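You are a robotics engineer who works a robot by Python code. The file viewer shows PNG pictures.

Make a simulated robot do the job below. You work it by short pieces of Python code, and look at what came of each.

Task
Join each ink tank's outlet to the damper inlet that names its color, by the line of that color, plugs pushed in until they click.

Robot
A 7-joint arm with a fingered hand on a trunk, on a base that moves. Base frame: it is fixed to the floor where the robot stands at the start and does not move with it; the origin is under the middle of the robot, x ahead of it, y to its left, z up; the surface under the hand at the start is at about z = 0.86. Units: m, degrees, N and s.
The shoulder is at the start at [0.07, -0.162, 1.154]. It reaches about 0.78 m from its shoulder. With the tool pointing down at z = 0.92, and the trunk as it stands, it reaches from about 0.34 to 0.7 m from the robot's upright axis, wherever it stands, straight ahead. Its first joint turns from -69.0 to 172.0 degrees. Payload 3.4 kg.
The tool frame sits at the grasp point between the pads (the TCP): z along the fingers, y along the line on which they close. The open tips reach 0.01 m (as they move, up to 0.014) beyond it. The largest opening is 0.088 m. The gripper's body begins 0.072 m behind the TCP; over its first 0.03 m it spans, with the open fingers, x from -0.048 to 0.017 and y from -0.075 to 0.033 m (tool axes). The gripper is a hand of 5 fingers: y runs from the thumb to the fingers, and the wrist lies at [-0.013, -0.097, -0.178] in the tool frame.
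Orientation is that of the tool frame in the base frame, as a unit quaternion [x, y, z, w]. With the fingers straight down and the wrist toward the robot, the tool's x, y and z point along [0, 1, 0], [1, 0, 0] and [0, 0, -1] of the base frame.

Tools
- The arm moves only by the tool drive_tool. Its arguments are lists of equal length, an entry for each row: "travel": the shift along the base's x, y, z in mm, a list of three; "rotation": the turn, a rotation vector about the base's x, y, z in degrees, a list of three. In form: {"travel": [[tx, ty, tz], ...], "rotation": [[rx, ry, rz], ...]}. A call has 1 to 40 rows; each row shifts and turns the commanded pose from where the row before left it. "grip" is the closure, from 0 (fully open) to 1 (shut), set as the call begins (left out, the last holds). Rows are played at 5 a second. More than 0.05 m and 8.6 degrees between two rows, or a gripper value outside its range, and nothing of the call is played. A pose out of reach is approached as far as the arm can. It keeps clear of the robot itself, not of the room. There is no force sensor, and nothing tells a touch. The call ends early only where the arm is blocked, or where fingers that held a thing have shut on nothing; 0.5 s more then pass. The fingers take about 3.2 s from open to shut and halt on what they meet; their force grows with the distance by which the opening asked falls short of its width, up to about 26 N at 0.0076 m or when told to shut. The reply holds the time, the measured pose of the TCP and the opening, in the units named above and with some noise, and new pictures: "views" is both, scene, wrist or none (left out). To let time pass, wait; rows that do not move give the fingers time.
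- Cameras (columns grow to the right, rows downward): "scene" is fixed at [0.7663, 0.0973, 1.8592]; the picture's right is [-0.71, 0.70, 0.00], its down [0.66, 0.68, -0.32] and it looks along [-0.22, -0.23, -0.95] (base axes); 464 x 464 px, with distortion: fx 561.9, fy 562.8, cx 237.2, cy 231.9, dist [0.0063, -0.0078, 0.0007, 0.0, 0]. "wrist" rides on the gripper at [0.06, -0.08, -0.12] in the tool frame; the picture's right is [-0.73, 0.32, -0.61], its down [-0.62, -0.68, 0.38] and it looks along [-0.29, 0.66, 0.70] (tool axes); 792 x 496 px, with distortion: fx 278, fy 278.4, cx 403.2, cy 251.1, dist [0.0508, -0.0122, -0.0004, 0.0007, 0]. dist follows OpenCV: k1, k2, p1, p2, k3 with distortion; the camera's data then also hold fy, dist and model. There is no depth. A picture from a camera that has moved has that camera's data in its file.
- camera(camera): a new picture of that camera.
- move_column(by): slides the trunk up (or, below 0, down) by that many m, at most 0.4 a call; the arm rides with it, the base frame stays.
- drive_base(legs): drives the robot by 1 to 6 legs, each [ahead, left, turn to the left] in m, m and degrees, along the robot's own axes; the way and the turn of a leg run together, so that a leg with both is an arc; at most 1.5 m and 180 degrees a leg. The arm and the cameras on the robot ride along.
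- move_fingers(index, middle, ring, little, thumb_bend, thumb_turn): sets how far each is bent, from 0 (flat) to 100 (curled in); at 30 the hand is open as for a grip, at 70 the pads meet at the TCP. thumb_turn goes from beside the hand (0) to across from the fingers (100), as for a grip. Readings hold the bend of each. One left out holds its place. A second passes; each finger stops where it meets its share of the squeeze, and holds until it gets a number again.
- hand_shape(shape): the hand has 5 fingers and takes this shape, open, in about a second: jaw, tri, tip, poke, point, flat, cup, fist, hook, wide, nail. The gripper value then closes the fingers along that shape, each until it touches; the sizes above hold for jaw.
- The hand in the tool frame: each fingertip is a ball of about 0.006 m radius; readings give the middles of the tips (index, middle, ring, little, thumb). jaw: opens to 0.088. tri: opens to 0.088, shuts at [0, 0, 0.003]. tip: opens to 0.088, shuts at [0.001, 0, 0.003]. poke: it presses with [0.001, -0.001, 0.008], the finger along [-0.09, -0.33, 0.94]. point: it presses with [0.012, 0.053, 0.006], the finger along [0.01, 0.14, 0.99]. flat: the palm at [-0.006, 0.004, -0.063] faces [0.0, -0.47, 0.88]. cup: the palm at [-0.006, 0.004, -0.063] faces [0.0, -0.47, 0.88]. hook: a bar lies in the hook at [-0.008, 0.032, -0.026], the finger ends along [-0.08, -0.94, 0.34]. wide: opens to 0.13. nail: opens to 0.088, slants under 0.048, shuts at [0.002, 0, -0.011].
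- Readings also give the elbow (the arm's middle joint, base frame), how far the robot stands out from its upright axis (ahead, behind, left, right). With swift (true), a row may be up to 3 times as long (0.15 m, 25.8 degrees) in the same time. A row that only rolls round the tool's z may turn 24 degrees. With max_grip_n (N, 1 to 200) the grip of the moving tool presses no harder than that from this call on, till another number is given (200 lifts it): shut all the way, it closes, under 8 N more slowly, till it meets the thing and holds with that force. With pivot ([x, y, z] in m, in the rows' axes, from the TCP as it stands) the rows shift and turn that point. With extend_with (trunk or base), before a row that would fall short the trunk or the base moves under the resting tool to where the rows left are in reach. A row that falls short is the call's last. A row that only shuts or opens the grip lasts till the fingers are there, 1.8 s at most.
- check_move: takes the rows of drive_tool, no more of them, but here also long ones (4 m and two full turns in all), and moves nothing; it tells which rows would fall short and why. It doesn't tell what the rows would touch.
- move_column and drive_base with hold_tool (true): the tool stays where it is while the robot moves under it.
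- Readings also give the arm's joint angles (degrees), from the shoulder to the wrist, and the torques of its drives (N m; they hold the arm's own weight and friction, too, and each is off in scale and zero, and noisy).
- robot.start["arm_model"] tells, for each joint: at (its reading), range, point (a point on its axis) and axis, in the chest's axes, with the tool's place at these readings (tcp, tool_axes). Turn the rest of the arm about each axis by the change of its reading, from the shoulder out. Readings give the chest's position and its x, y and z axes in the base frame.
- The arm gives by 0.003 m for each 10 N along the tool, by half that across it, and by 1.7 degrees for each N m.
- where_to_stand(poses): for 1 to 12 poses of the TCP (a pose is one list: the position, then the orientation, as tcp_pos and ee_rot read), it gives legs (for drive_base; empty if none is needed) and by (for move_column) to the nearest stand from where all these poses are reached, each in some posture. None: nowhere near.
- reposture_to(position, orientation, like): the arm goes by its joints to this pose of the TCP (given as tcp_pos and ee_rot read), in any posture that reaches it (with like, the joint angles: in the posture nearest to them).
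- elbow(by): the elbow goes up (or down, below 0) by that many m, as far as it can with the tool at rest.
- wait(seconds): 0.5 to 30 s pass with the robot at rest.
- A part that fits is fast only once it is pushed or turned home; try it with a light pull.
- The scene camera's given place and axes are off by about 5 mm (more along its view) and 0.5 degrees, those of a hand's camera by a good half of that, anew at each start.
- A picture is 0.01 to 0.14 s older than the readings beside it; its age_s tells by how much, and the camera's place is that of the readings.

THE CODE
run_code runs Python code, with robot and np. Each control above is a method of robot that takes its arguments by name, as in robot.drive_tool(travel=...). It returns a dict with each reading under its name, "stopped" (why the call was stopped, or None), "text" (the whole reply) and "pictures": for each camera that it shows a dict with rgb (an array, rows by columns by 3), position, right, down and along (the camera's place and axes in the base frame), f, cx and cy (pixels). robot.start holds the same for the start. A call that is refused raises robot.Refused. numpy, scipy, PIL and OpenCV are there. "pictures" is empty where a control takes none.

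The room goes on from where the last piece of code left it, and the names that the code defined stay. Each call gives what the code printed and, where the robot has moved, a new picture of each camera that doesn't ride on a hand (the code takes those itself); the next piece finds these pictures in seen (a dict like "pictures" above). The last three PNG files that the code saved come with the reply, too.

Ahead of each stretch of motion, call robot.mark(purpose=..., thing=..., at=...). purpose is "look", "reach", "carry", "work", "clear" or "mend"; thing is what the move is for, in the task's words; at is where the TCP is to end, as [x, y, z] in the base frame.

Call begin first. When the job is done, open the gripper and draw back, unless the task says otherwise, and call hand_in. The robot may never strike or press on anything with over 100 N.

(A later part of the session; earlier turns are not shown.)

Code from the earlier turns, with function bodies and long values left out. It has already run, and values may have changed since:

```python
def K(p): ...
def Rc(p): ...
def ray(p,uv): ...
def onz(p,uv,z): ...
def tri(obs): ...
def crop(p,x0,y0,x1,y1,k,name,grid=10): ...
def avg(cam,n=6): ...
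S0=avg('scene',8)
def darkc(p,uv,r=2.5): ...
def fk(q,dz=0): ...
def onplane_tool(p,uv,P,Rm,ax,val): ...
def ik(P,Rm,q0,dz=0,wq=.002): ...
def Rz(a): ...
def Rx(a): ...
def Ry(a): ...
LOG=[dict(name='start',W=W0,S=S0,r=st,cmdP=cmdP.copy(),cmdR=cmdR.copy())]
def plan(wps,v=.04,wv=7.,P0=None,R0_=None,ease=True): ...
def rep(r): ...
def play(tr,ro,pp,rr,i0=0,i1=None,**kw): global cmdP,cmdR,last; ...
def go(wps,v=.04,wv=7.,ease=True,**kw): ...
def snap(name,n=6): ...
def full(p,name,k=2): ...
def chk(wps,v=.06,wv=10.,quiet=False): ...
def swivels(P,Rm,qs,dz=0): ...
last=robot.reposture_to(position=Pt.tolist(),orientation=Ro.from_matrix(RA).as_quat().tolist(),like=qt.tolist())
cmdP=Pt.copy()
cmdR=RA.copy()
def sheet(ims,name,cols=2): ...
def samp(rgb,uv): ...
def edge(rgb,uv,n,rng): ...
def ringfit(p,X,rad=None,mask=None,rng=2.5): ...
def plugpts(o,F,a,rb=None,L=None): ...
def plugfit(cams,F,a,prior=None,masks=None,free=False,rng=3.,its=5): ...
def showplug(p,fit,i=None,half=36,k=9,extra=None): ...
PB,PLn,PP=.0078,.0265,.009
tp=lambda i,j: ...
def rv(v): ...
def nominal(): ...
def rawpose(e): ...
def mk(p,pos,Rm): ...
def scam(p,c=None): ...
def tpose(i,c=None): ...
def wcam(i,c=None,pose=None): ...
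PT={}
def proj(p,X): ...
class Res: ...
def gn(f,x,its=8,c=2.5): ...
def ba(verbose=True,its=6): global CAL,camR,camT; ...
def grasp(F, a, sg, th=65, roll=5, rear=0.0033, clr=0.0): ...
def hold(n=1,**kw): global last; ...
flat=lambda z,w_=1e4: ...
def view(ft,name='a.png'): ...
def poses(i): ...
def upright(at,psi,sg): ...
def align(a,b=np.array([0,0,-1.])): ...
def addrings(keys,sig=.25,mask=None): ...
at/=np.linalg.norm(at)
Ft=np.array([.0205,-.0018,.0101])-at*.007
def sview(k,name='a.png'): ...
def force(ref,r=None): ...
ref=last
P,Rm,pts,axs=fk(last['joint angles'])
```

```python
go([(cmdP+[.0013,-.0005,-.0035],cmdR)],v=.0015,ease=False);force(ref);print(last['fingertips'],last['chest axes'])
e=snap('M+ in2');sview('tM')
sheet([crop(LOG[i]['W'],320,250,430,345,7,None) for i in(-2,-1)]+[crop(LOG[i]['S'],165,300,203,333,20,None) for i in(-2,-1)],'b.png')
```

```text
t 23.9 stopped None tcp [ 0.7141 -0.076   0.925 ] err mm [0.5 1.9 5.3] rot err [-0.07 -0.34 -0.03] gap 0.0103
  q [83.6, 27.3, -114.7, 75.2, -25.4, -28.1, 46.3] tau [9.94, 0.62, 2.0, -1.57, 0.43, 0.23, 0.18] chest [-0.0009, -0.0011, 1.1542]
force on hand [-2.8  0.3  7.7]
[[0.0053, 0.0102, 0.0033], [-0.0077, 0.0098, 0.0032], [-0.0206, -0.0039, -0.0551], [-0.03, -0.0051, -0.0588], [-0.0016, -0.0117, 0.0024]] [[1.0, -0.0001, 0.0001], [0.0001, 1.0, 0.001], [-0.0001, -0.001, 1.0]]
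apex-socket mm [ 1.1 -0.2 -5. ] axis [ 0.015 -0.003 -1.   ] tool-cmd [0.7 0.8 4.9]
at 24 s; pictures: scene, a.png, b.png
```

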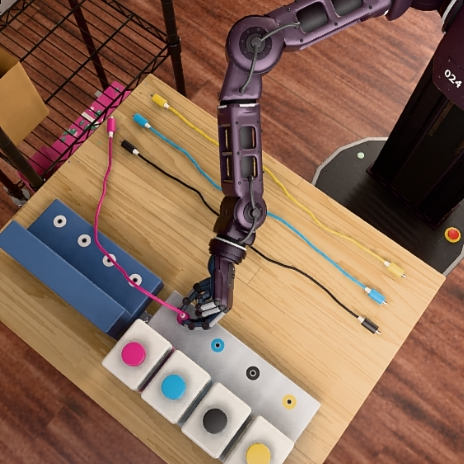

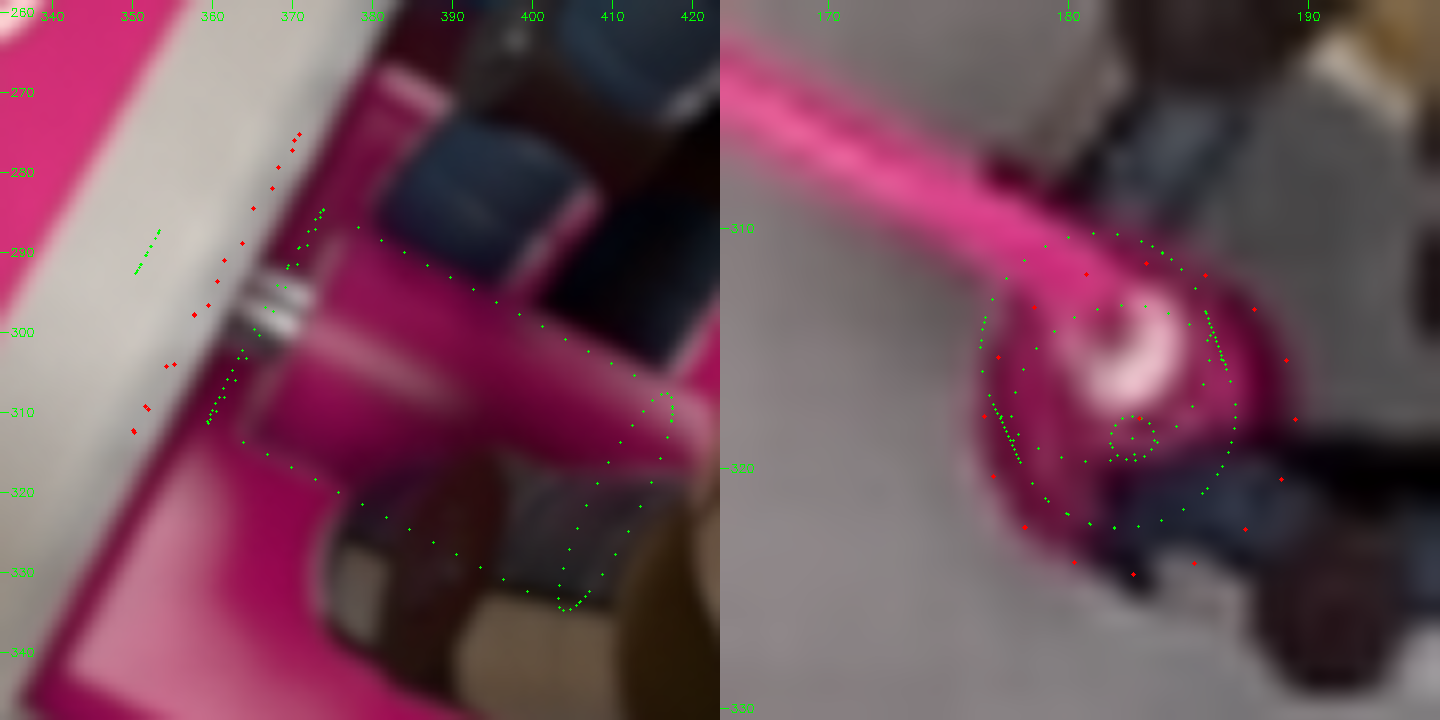

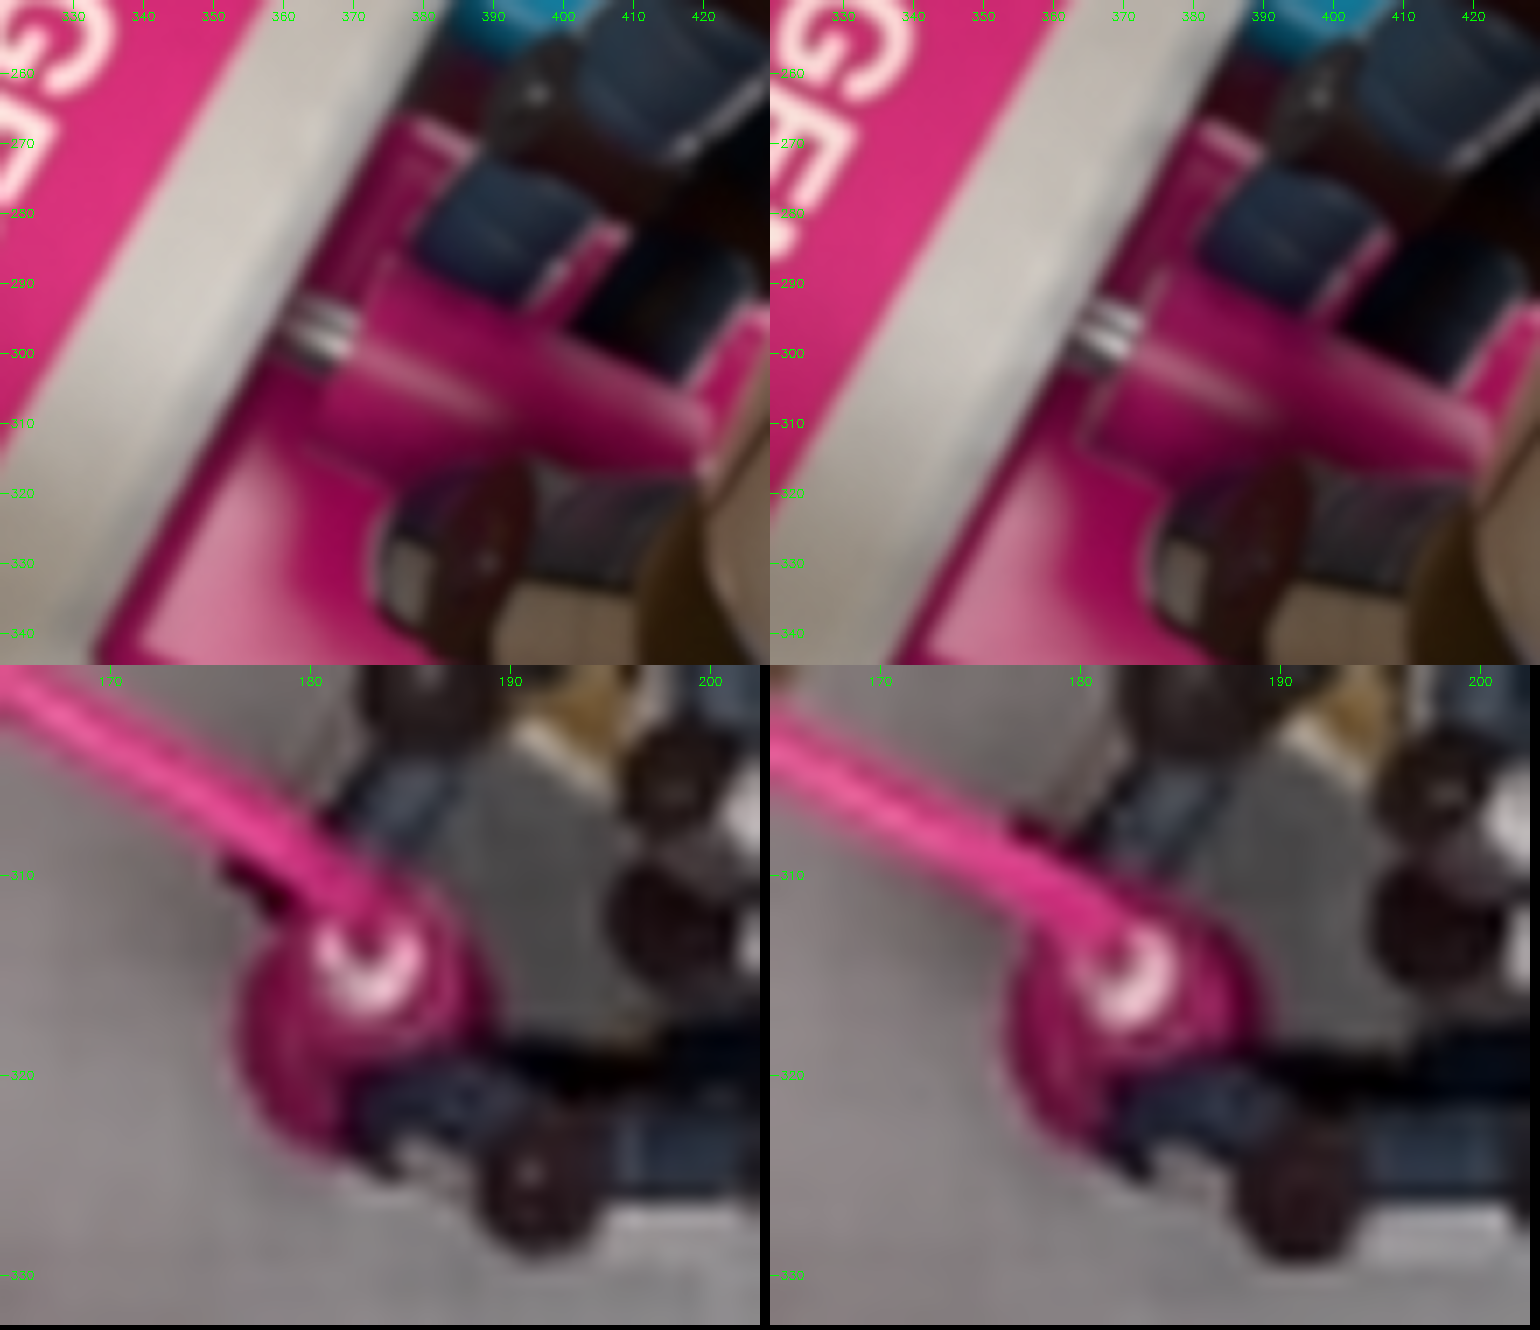

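```python
go([(cmdP+[-.0002,-.0013,-.0045],cmdR)],v=.0016,ease=False,max_grip_n=20);force(ref);print(last['fingertips'],last['chest axes'])
e=snap('M+ in3');sview('tM')
sheet([crop(LOG[i]['W'],320,250,430,345,7,None) for i in(-2,-1)]+[crop(LOG[i]['S'],165,300,203,333,20,None) for i in(-2,-1)],'b.png')
```

```text
t 24.7 stopped None tcp [ 0.7122 -0.0765  0.9219] err mm [-1.2  2.7  6.7] rot err [-0.   -0.51  0.04] gap 0.0095
  q [83.0, 27.4, -114.2, 74.8, -26.3, -27.9, 46.6] tau [7.74, 2.44, 1.15, -2.12, 1.01, 0.46, 0.25] chest [0.0007, -0.0016, 1.154]
force on hand [-3.1  2.2 11. ]
[[0.0053, 0.0102, 0.0033], [-0.0076, 0.0102, 0.0031], [-0.0206, -0.0039, -0.0551], [-0.03, -0.0051, -0.0588], [-0.0019, -0.012, 0.0018]] [[1.0, 0.0001, 0.0008], [-0.0001, 1.0, 0.0006], [-0.0008, -0.0006, 1.0]]
apex-socket mm [-0.8  0.  -7.8] axis [ 0.018 -0.002 -1.   ] tool-cmd [-1.1  2.3  6.6]
at 25 s; pictures: scene, a.png, b.png
```

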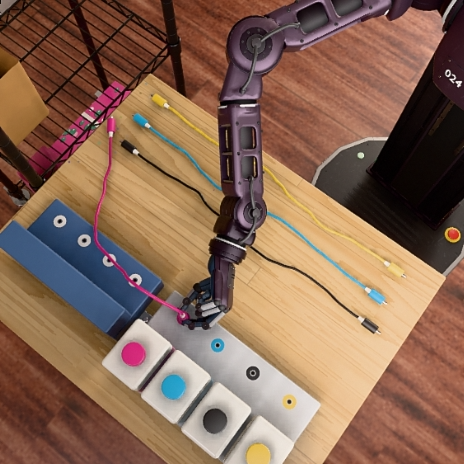

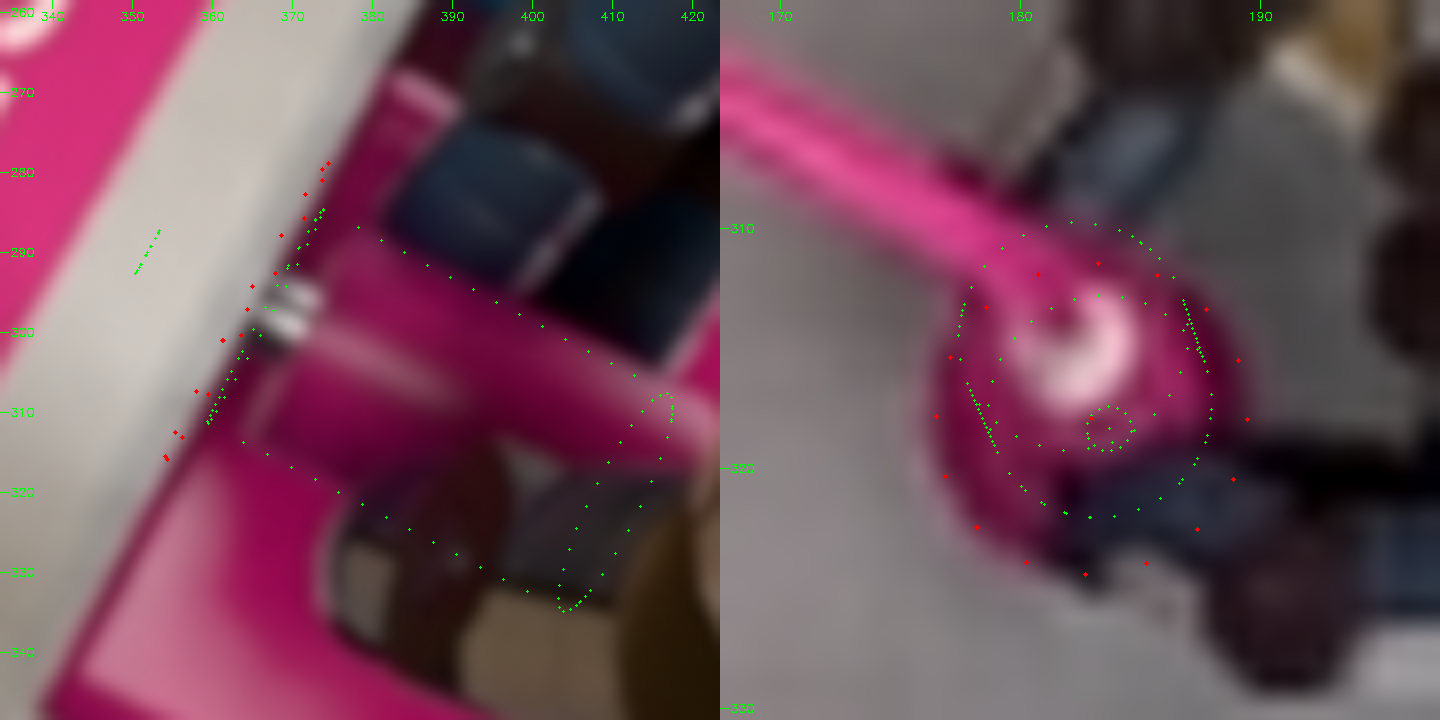

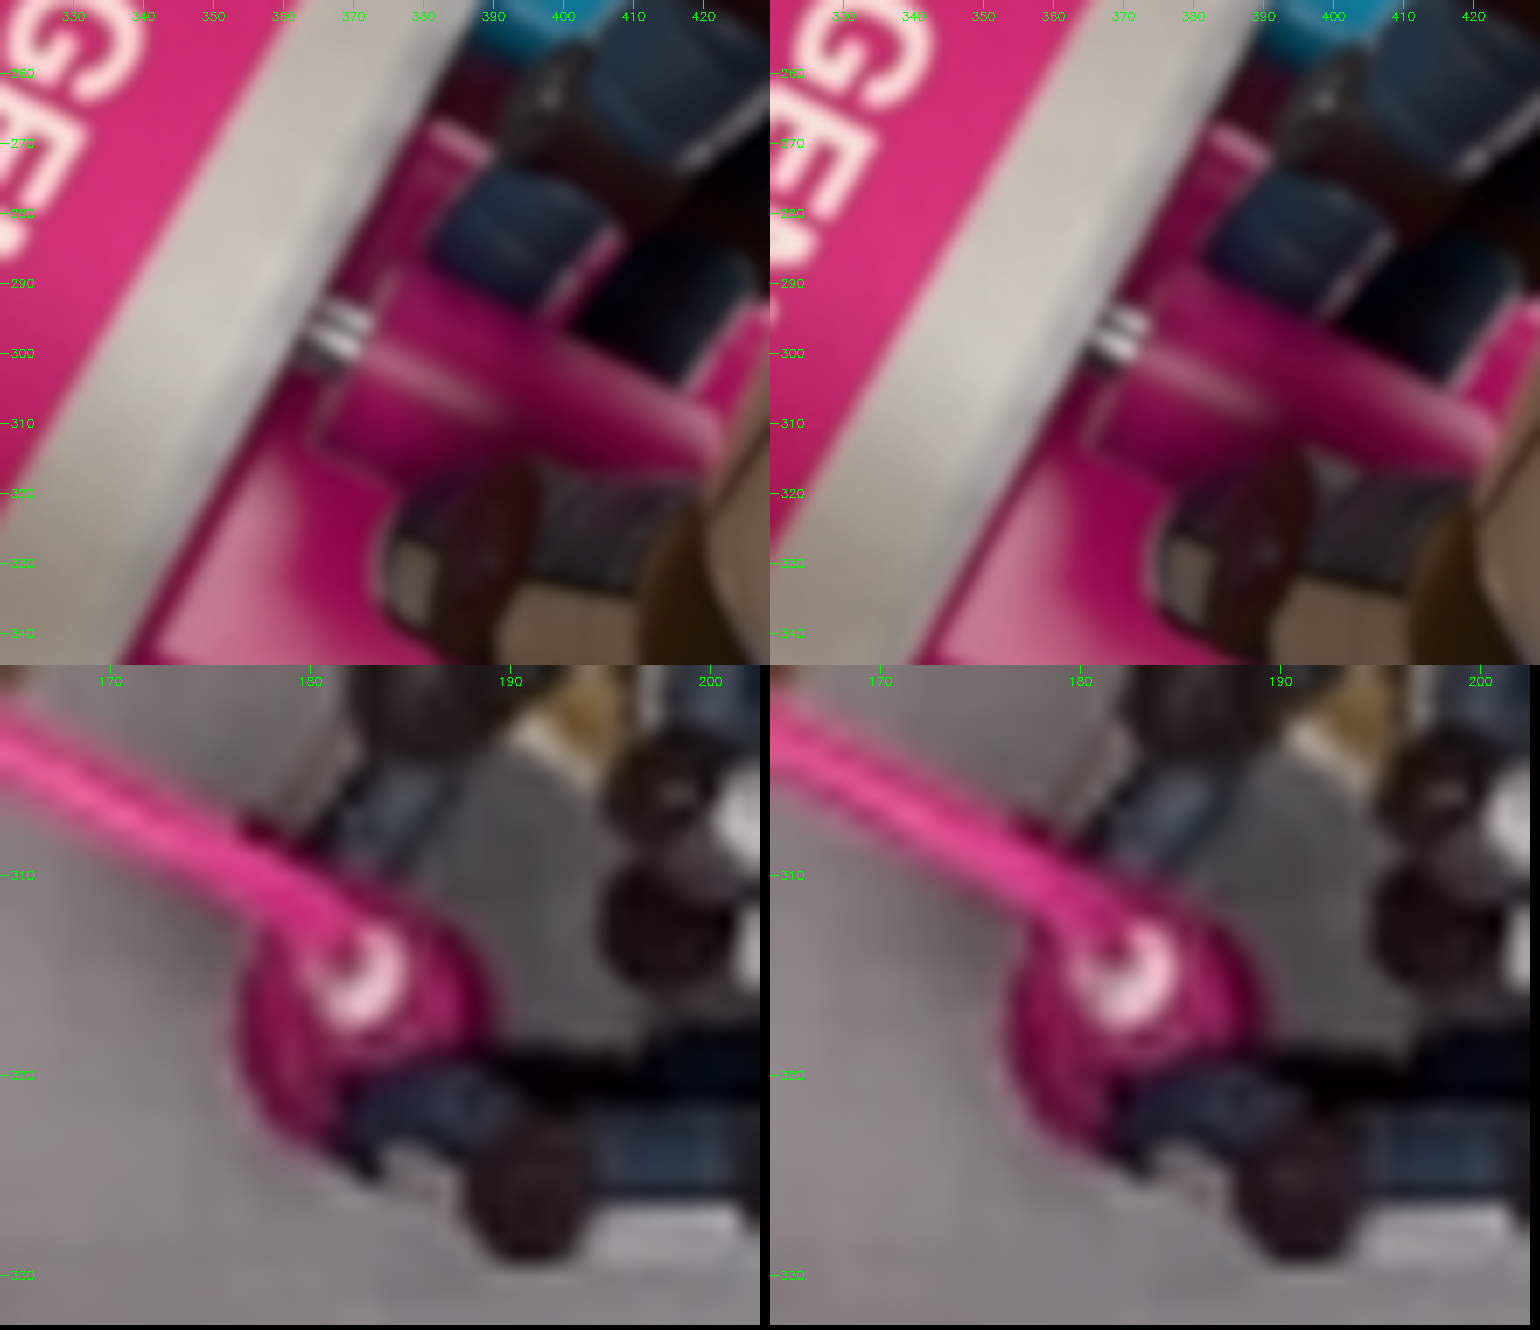

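```python
def cmp2(k,name='b.png',box=(320,250,430,345)):
    c=proj(scam(S0),PT[k])[0].round().astype(int)
    sheet([crop(LOG[i]['W'],*box,7,None) for i in(-2,-1)]+[crop(LOG[i]['S'],c[0]-18,c[1]-18,c[0]+20,c[1]+15,20,None) for i in(-2,-1)],name)
go([(cmdP+[0,-.0006,-.005],cmdR)],v=.0017,ease=False);force(ref);print(last['fingertips'],last['chest axes'])
e=snap('M+ in4');sview('tM');cmp2('tM')
```

```text
t 25.6 stopped None tcp [ 0.7131 -0.077   0.9187] err mm [-0.3  2.8  8.5] rot err [ 0.08 -0.43 -0.06] gap 0.0095
  q [82.0, 27.3, -113.5, 74.2, -27.5, -27.9, 47.0] tau [6.21, 2.2, 0.29, -1.82, 1.26, 0.66, 0.27] chest [0.0007, -0.0013, 1.154]
force on hand [-2.8  2.3 13.1]
[[0.0053, 0.0102, 0.0033], [-0.0076, 0.0102, 0.0031], [-0.0206, -0.0039, -0.0551], [-0.03, -0.0051, -0.0588], [-0.0019, -0.012, 0.0018]] [[1.0, 0.0001, 0.0008], [-0.0001, 1.0, 0.0003], [-0.0008, -0.0003, 1.0]]
apex-socket mm [  0.2  -1.2 -11.3] axis [ 0.018 -0.001 -1.   ] tool-cmd [-0.1  1.7  8.1]
at 26 s; pictures: scene, a.png, b.png
```

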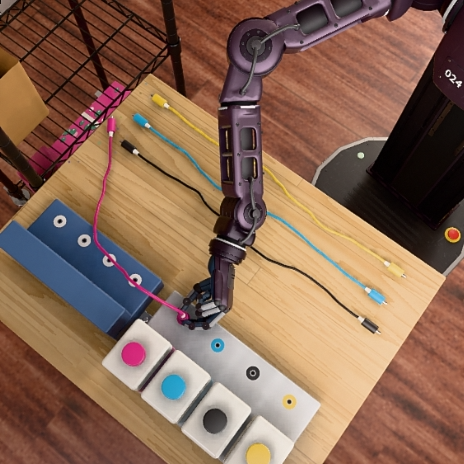

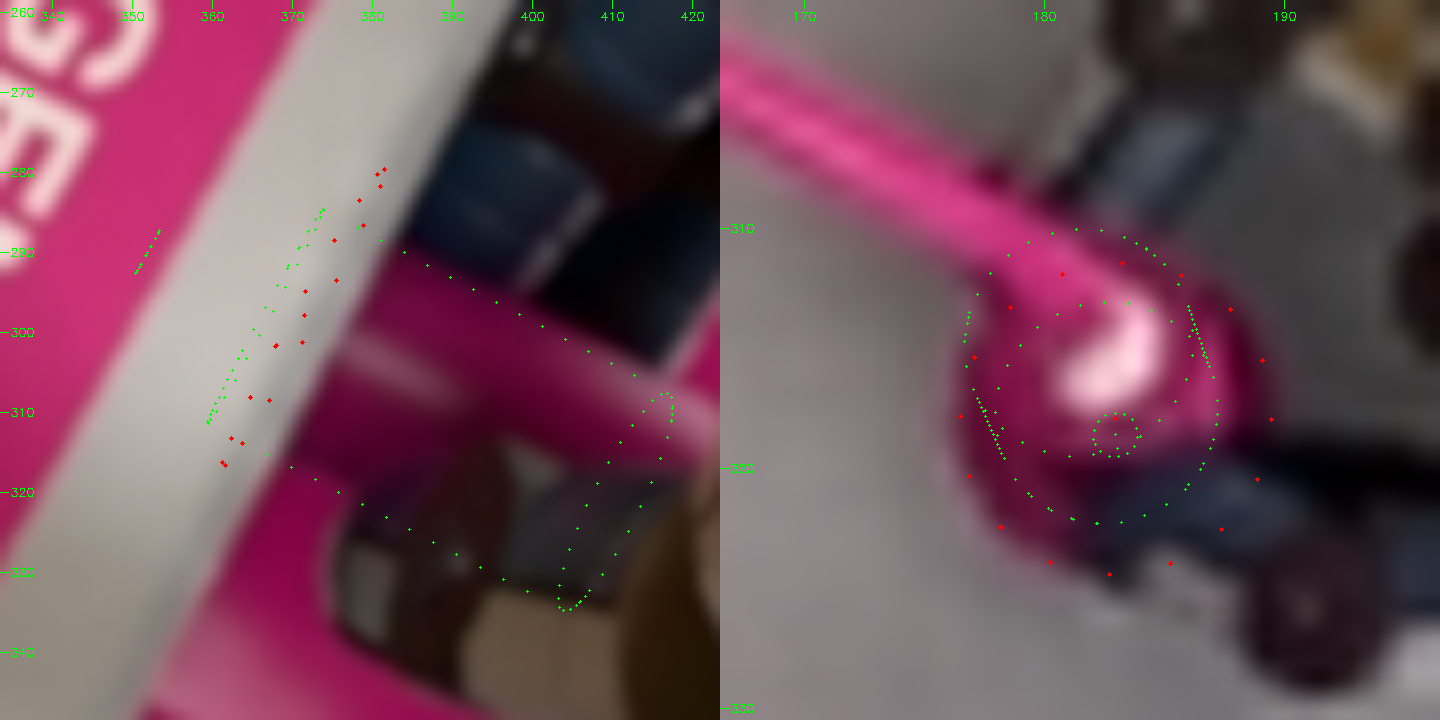

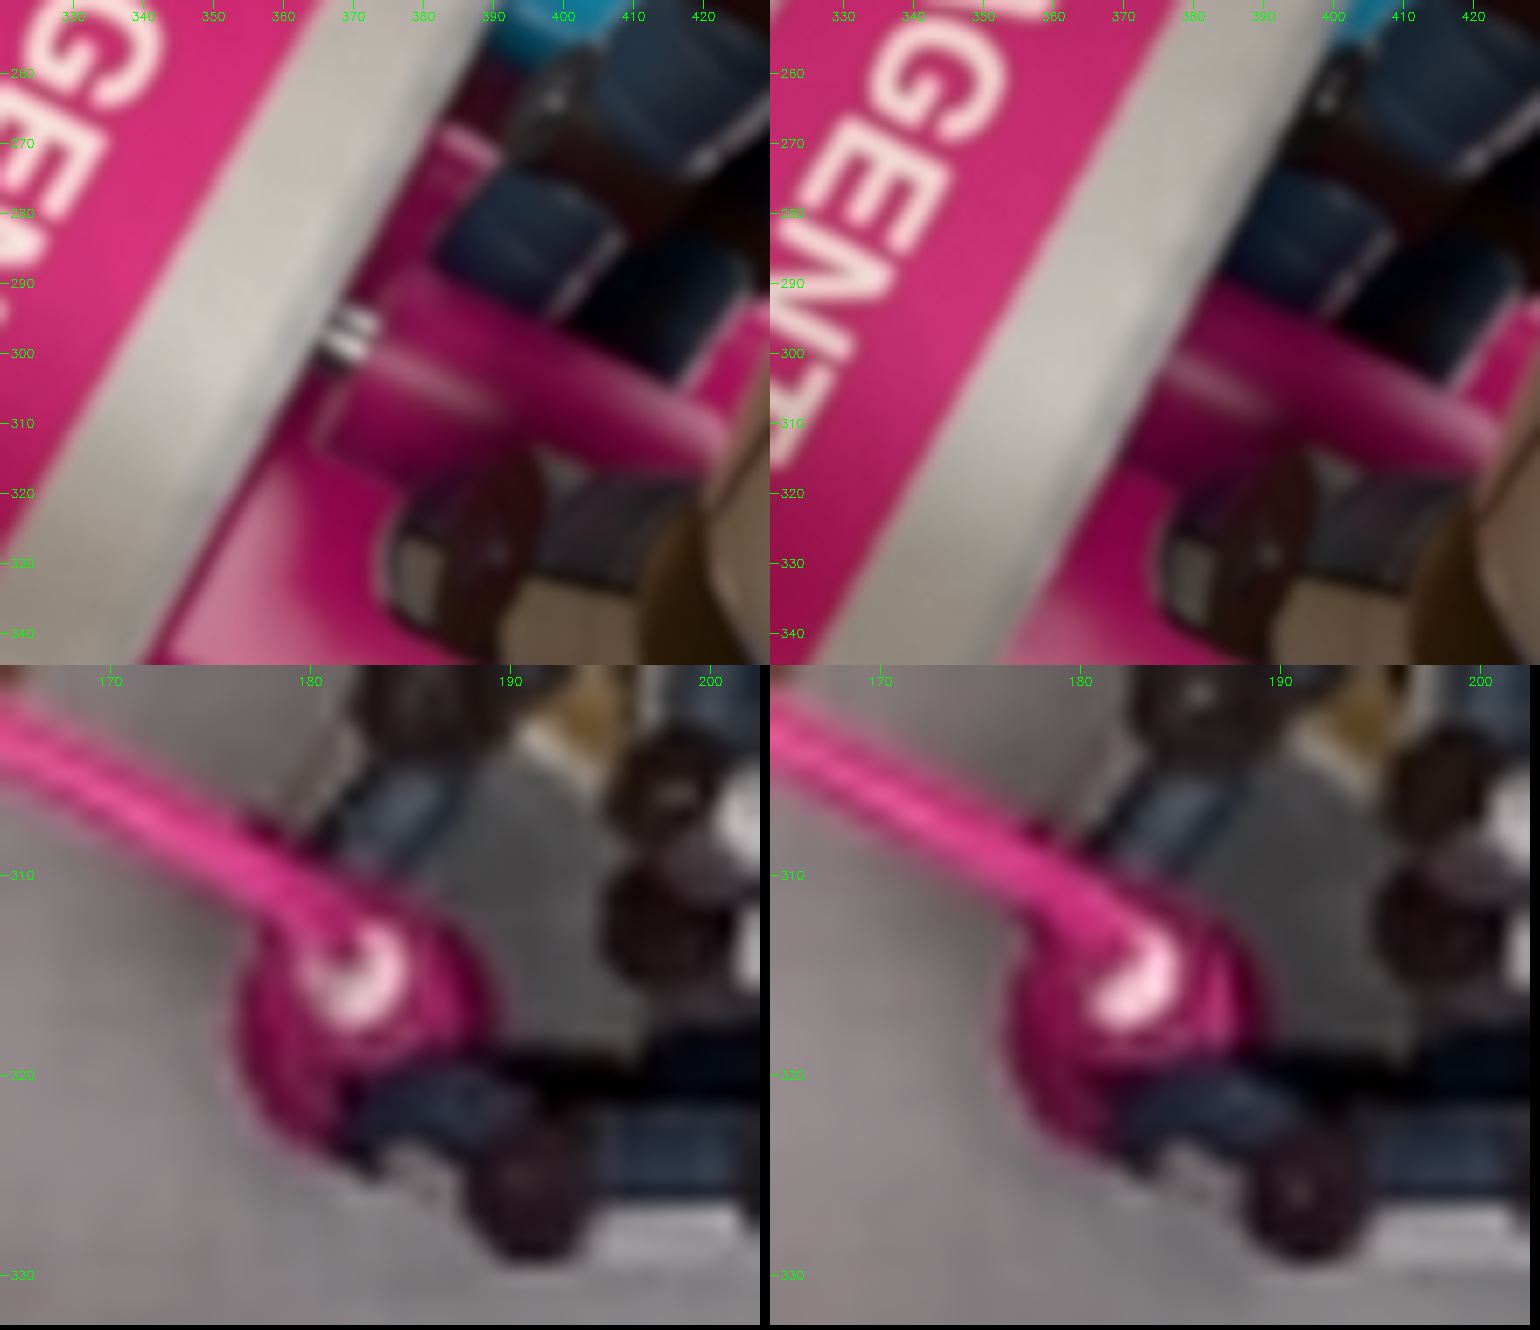

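```python
def push(d,n,pad=1,**kw):
    global cmdP,last
    d=np.array(d,float);last=robot.drive_tool(travel=[(d/n*1000).tolist()]*n+[[0,0,0]]*pad,rotation=[[0,0,0]]*(n+pad),**kw);cmdP=cmdP+d;rep(last)
    if last['stopped']: print(last['text']);cmdP=np.array(last['tcp_pos'])
    F=force(ref);print('  ',[last['fingertips'][j] for j in(0,1,4)]);return F
push([0,-.0004,-.0035],2)
e=snap('M+ in5');sview('tM');cmp2('tM')
```

```text
t 26.3 stopped None tcp [ 0.7123 -0.0762  0.9177] err mm [-1.1  4.  11. ] rot err [ 0.14 -0.69  0.01] gap 0.0095
  q [82.0, 26.9, -114.4, 73.6, -29.0, -28.2, 49.0] tau [2.41, 2.07, -0.95, -1.34, 1.89, 1.31, 0.42] chest [-0.0031, 0.0003, 1.1538]
force on hand [-4.7  1.8 18.7]
   [[0.0052, 0.01, 0.0028], [-0.0076, 0.0102, 0.0031], [-0.0019, -0.012, 0.0018]]
apex-socket mm [ -0.1  -0.3 -12. ] axis [ 0.022  0.    -1.   ] tool-cmd [-0.5  2.9 10.9]
at 26 s; pictures: scene, a.png, b.png
```

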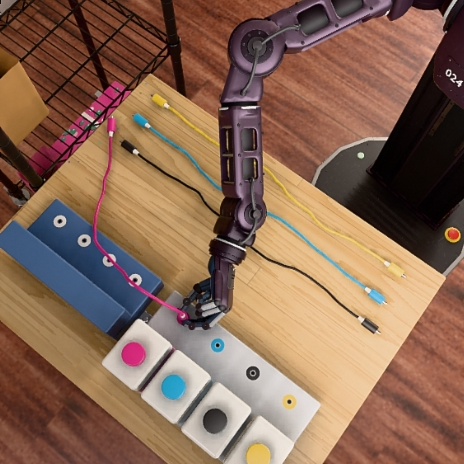

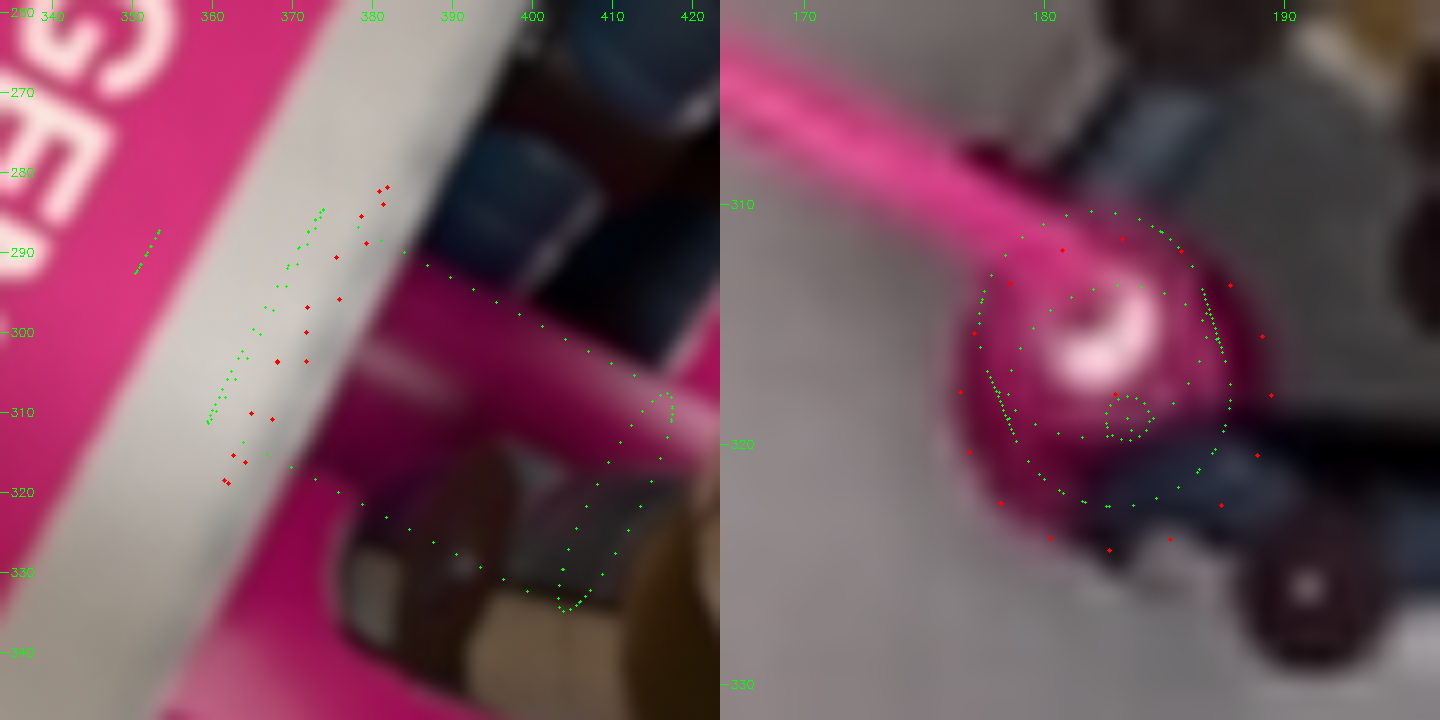

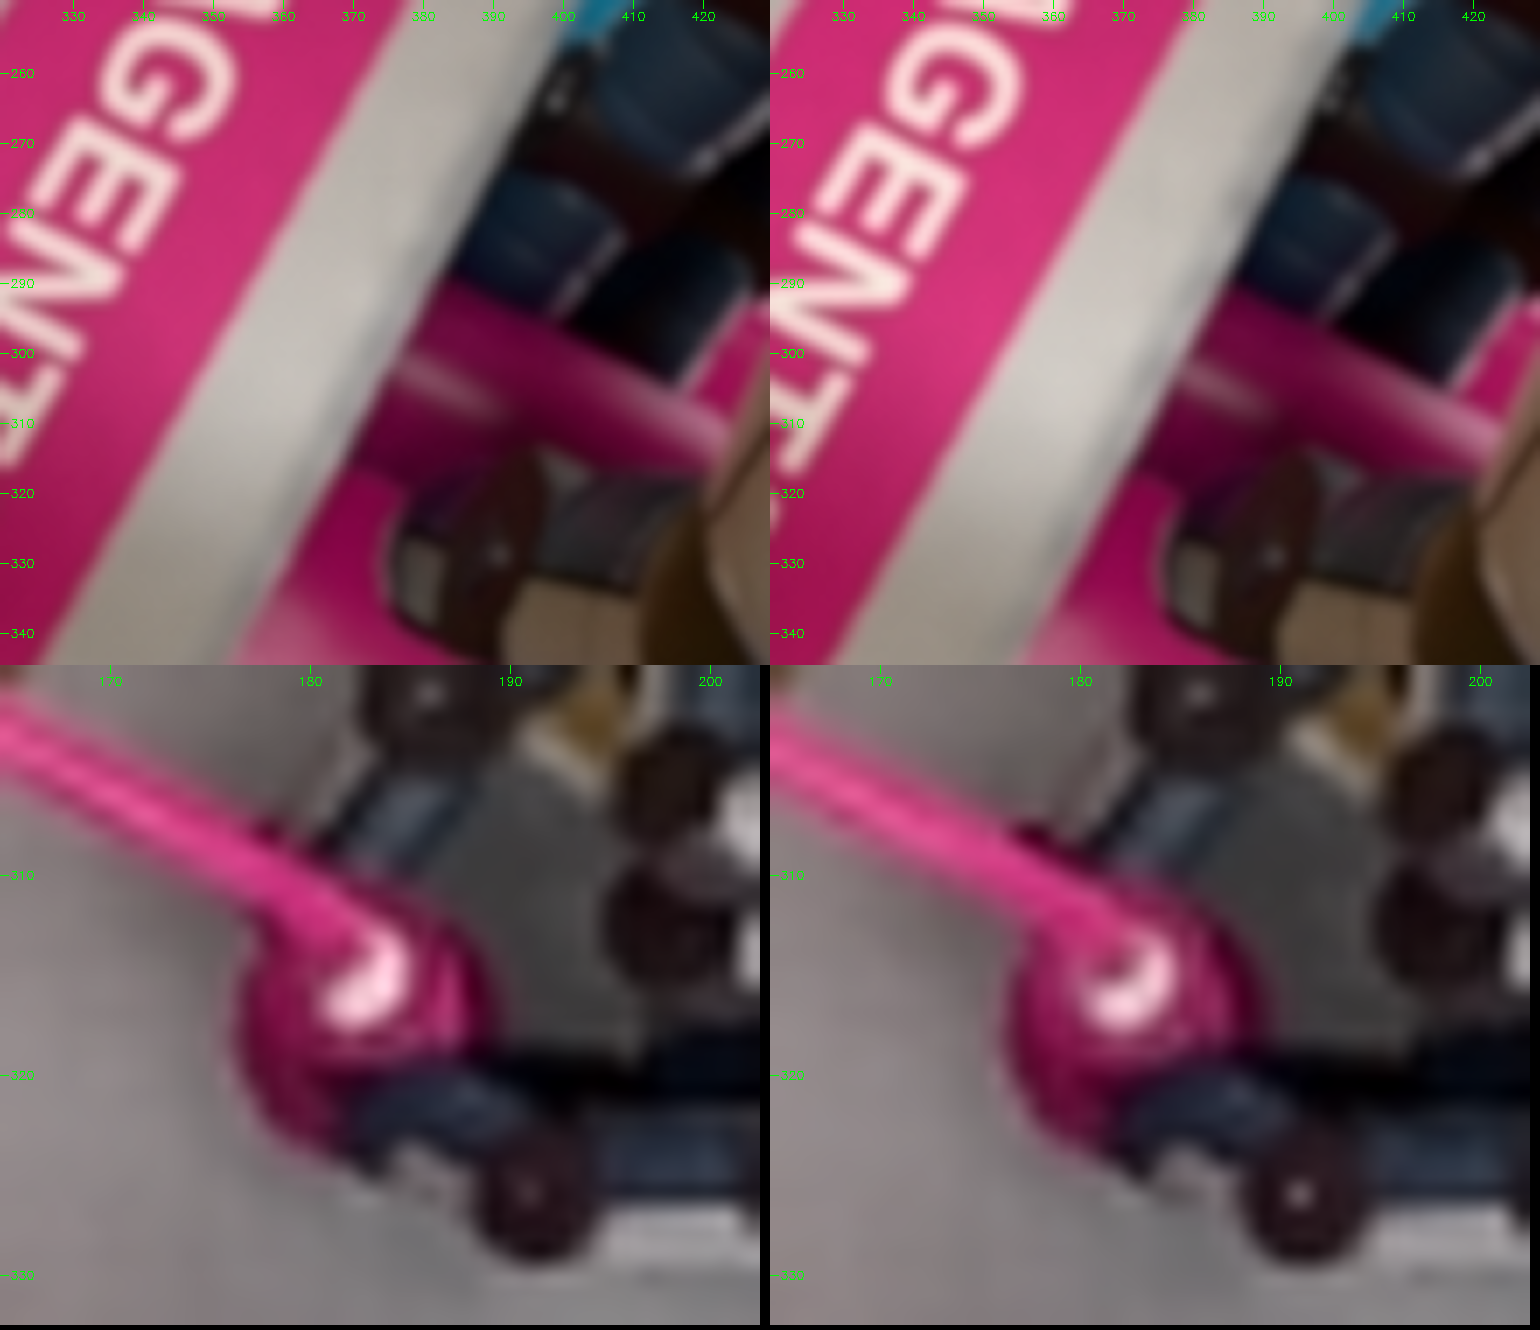

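```python
push([-.0008,.0028,.017],4)
e=snap('M+ pull');sview('tM');cmp2('tM')
```

```text
t 27.7 stopped None tcp [ 0.7127 -0.0768  0.9234] err mm [ 0.1  0.6 -0.3] rot err [-0.01  0.16 -0.04] gap 0.0085
  q [84.3, 27.3, -115.8, 75.8, -25.0, -28.5, 46.8] tau [18.66, -0.15, 5.06, -1.43, -0.9, -0.98, -0.13] chest [0.0022, -0.0017, 1.1536]
force on hand [ 3.3  1.1 -5.7]
   [[0.0091, 0.0091, 0.0032], [-0.0085, 0.0084, 0.0035], [0.0031, -0.0136, 0.0021]]
apex-socket mm [-0.7 -0.2 -6.2] axis [ 0.007 -0.002 -1.   ] tool-cmd [ 0.1  0.3 -0.3]
at 28 s; pictures: scene, a.png, b.png
```

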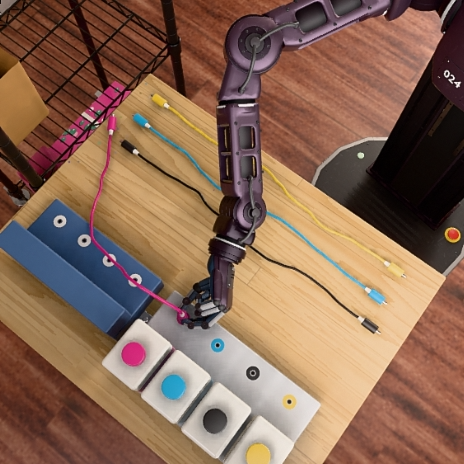

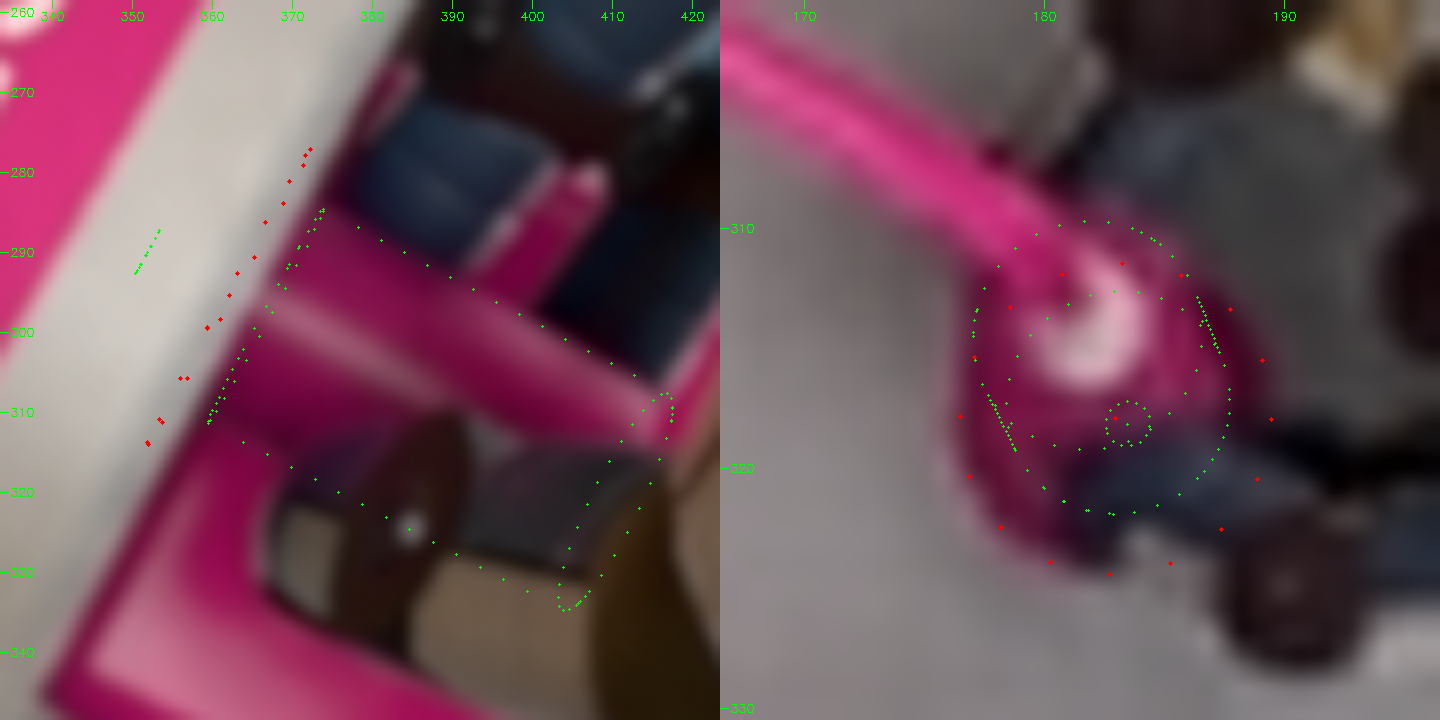

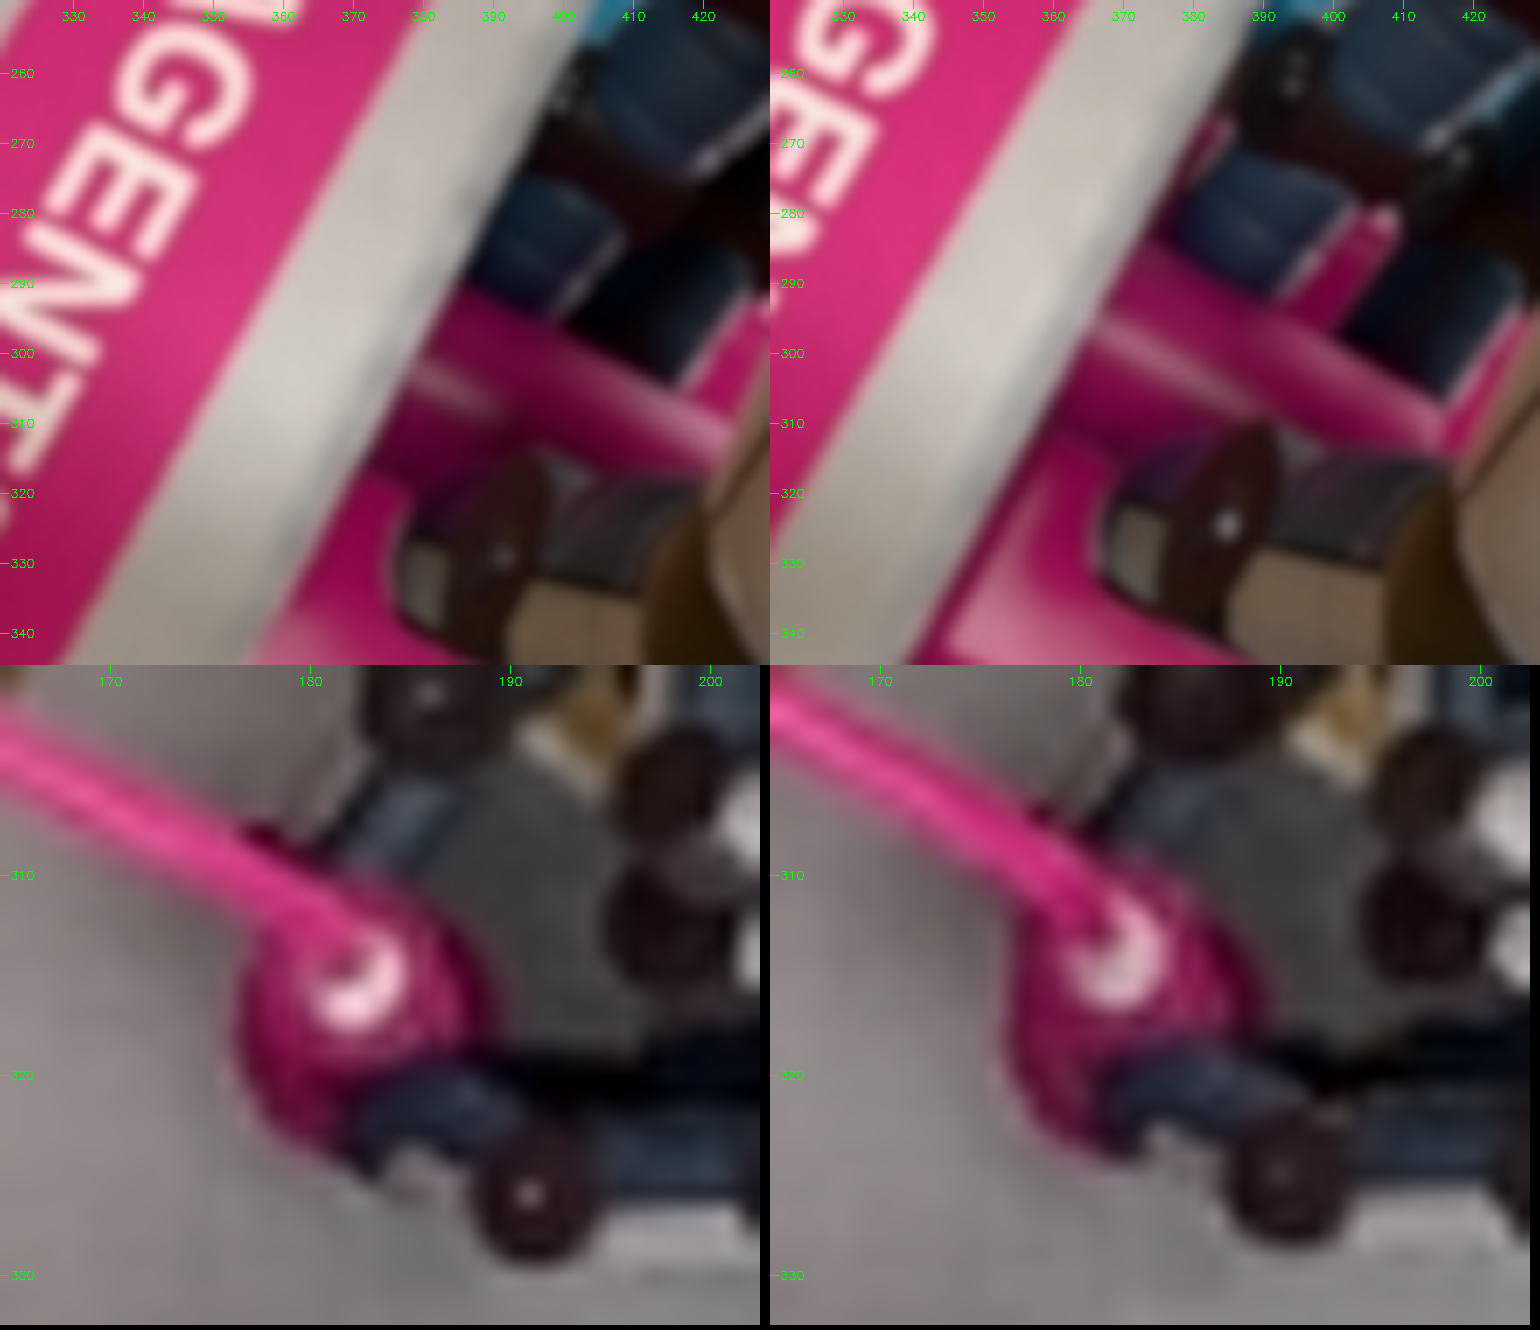

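```python
Sc=scam(LOG[-1]['S'])
X,er=tri([(Sc,(48.3,112)),(wcam(0),(455,416))]);print(X,er)
for u in[(36,182),(172,42),(100,118)]:print(u,onz(Sc,u,X[2]))
def findplug(Sc,fr,re,z=.8675,mask=None):
    F=onz(Sc,fr,z);a=F-onz(Sc,re,z)
    ft=plugfit([Sc],F,a,prior=flat(z),masks=[mask or (lambda P,uv,kd:kd!='r')]);print(ft['F'],ft['a'],round(ft['rms'],2));return ft
fm=findplug(Sc,(111.7,121.5),(111.3,133))
sheet([showplug(Sc,fm,0,18,20),crop(Sc,60,100,240,340,4,None,20)],'a.png');full(LOG[-1]['W'],'w.png')
```

```text
[ 0.6112 -0.6465  0.778 ] [2.3, 2.3]
(36, 182) [ 0.7354 -0.5306  0.778 ]
(172, 42) [ 0.294  -0.5889  0.778 ]
(100, 118) [ 0.5407 -0.5532  0.778 ]
[ 0.5455 -0.4843  0.8675] [-0.607  -0.7947 -0.    ] 0.67
at 28 s; pictures: a.png, w.png
```

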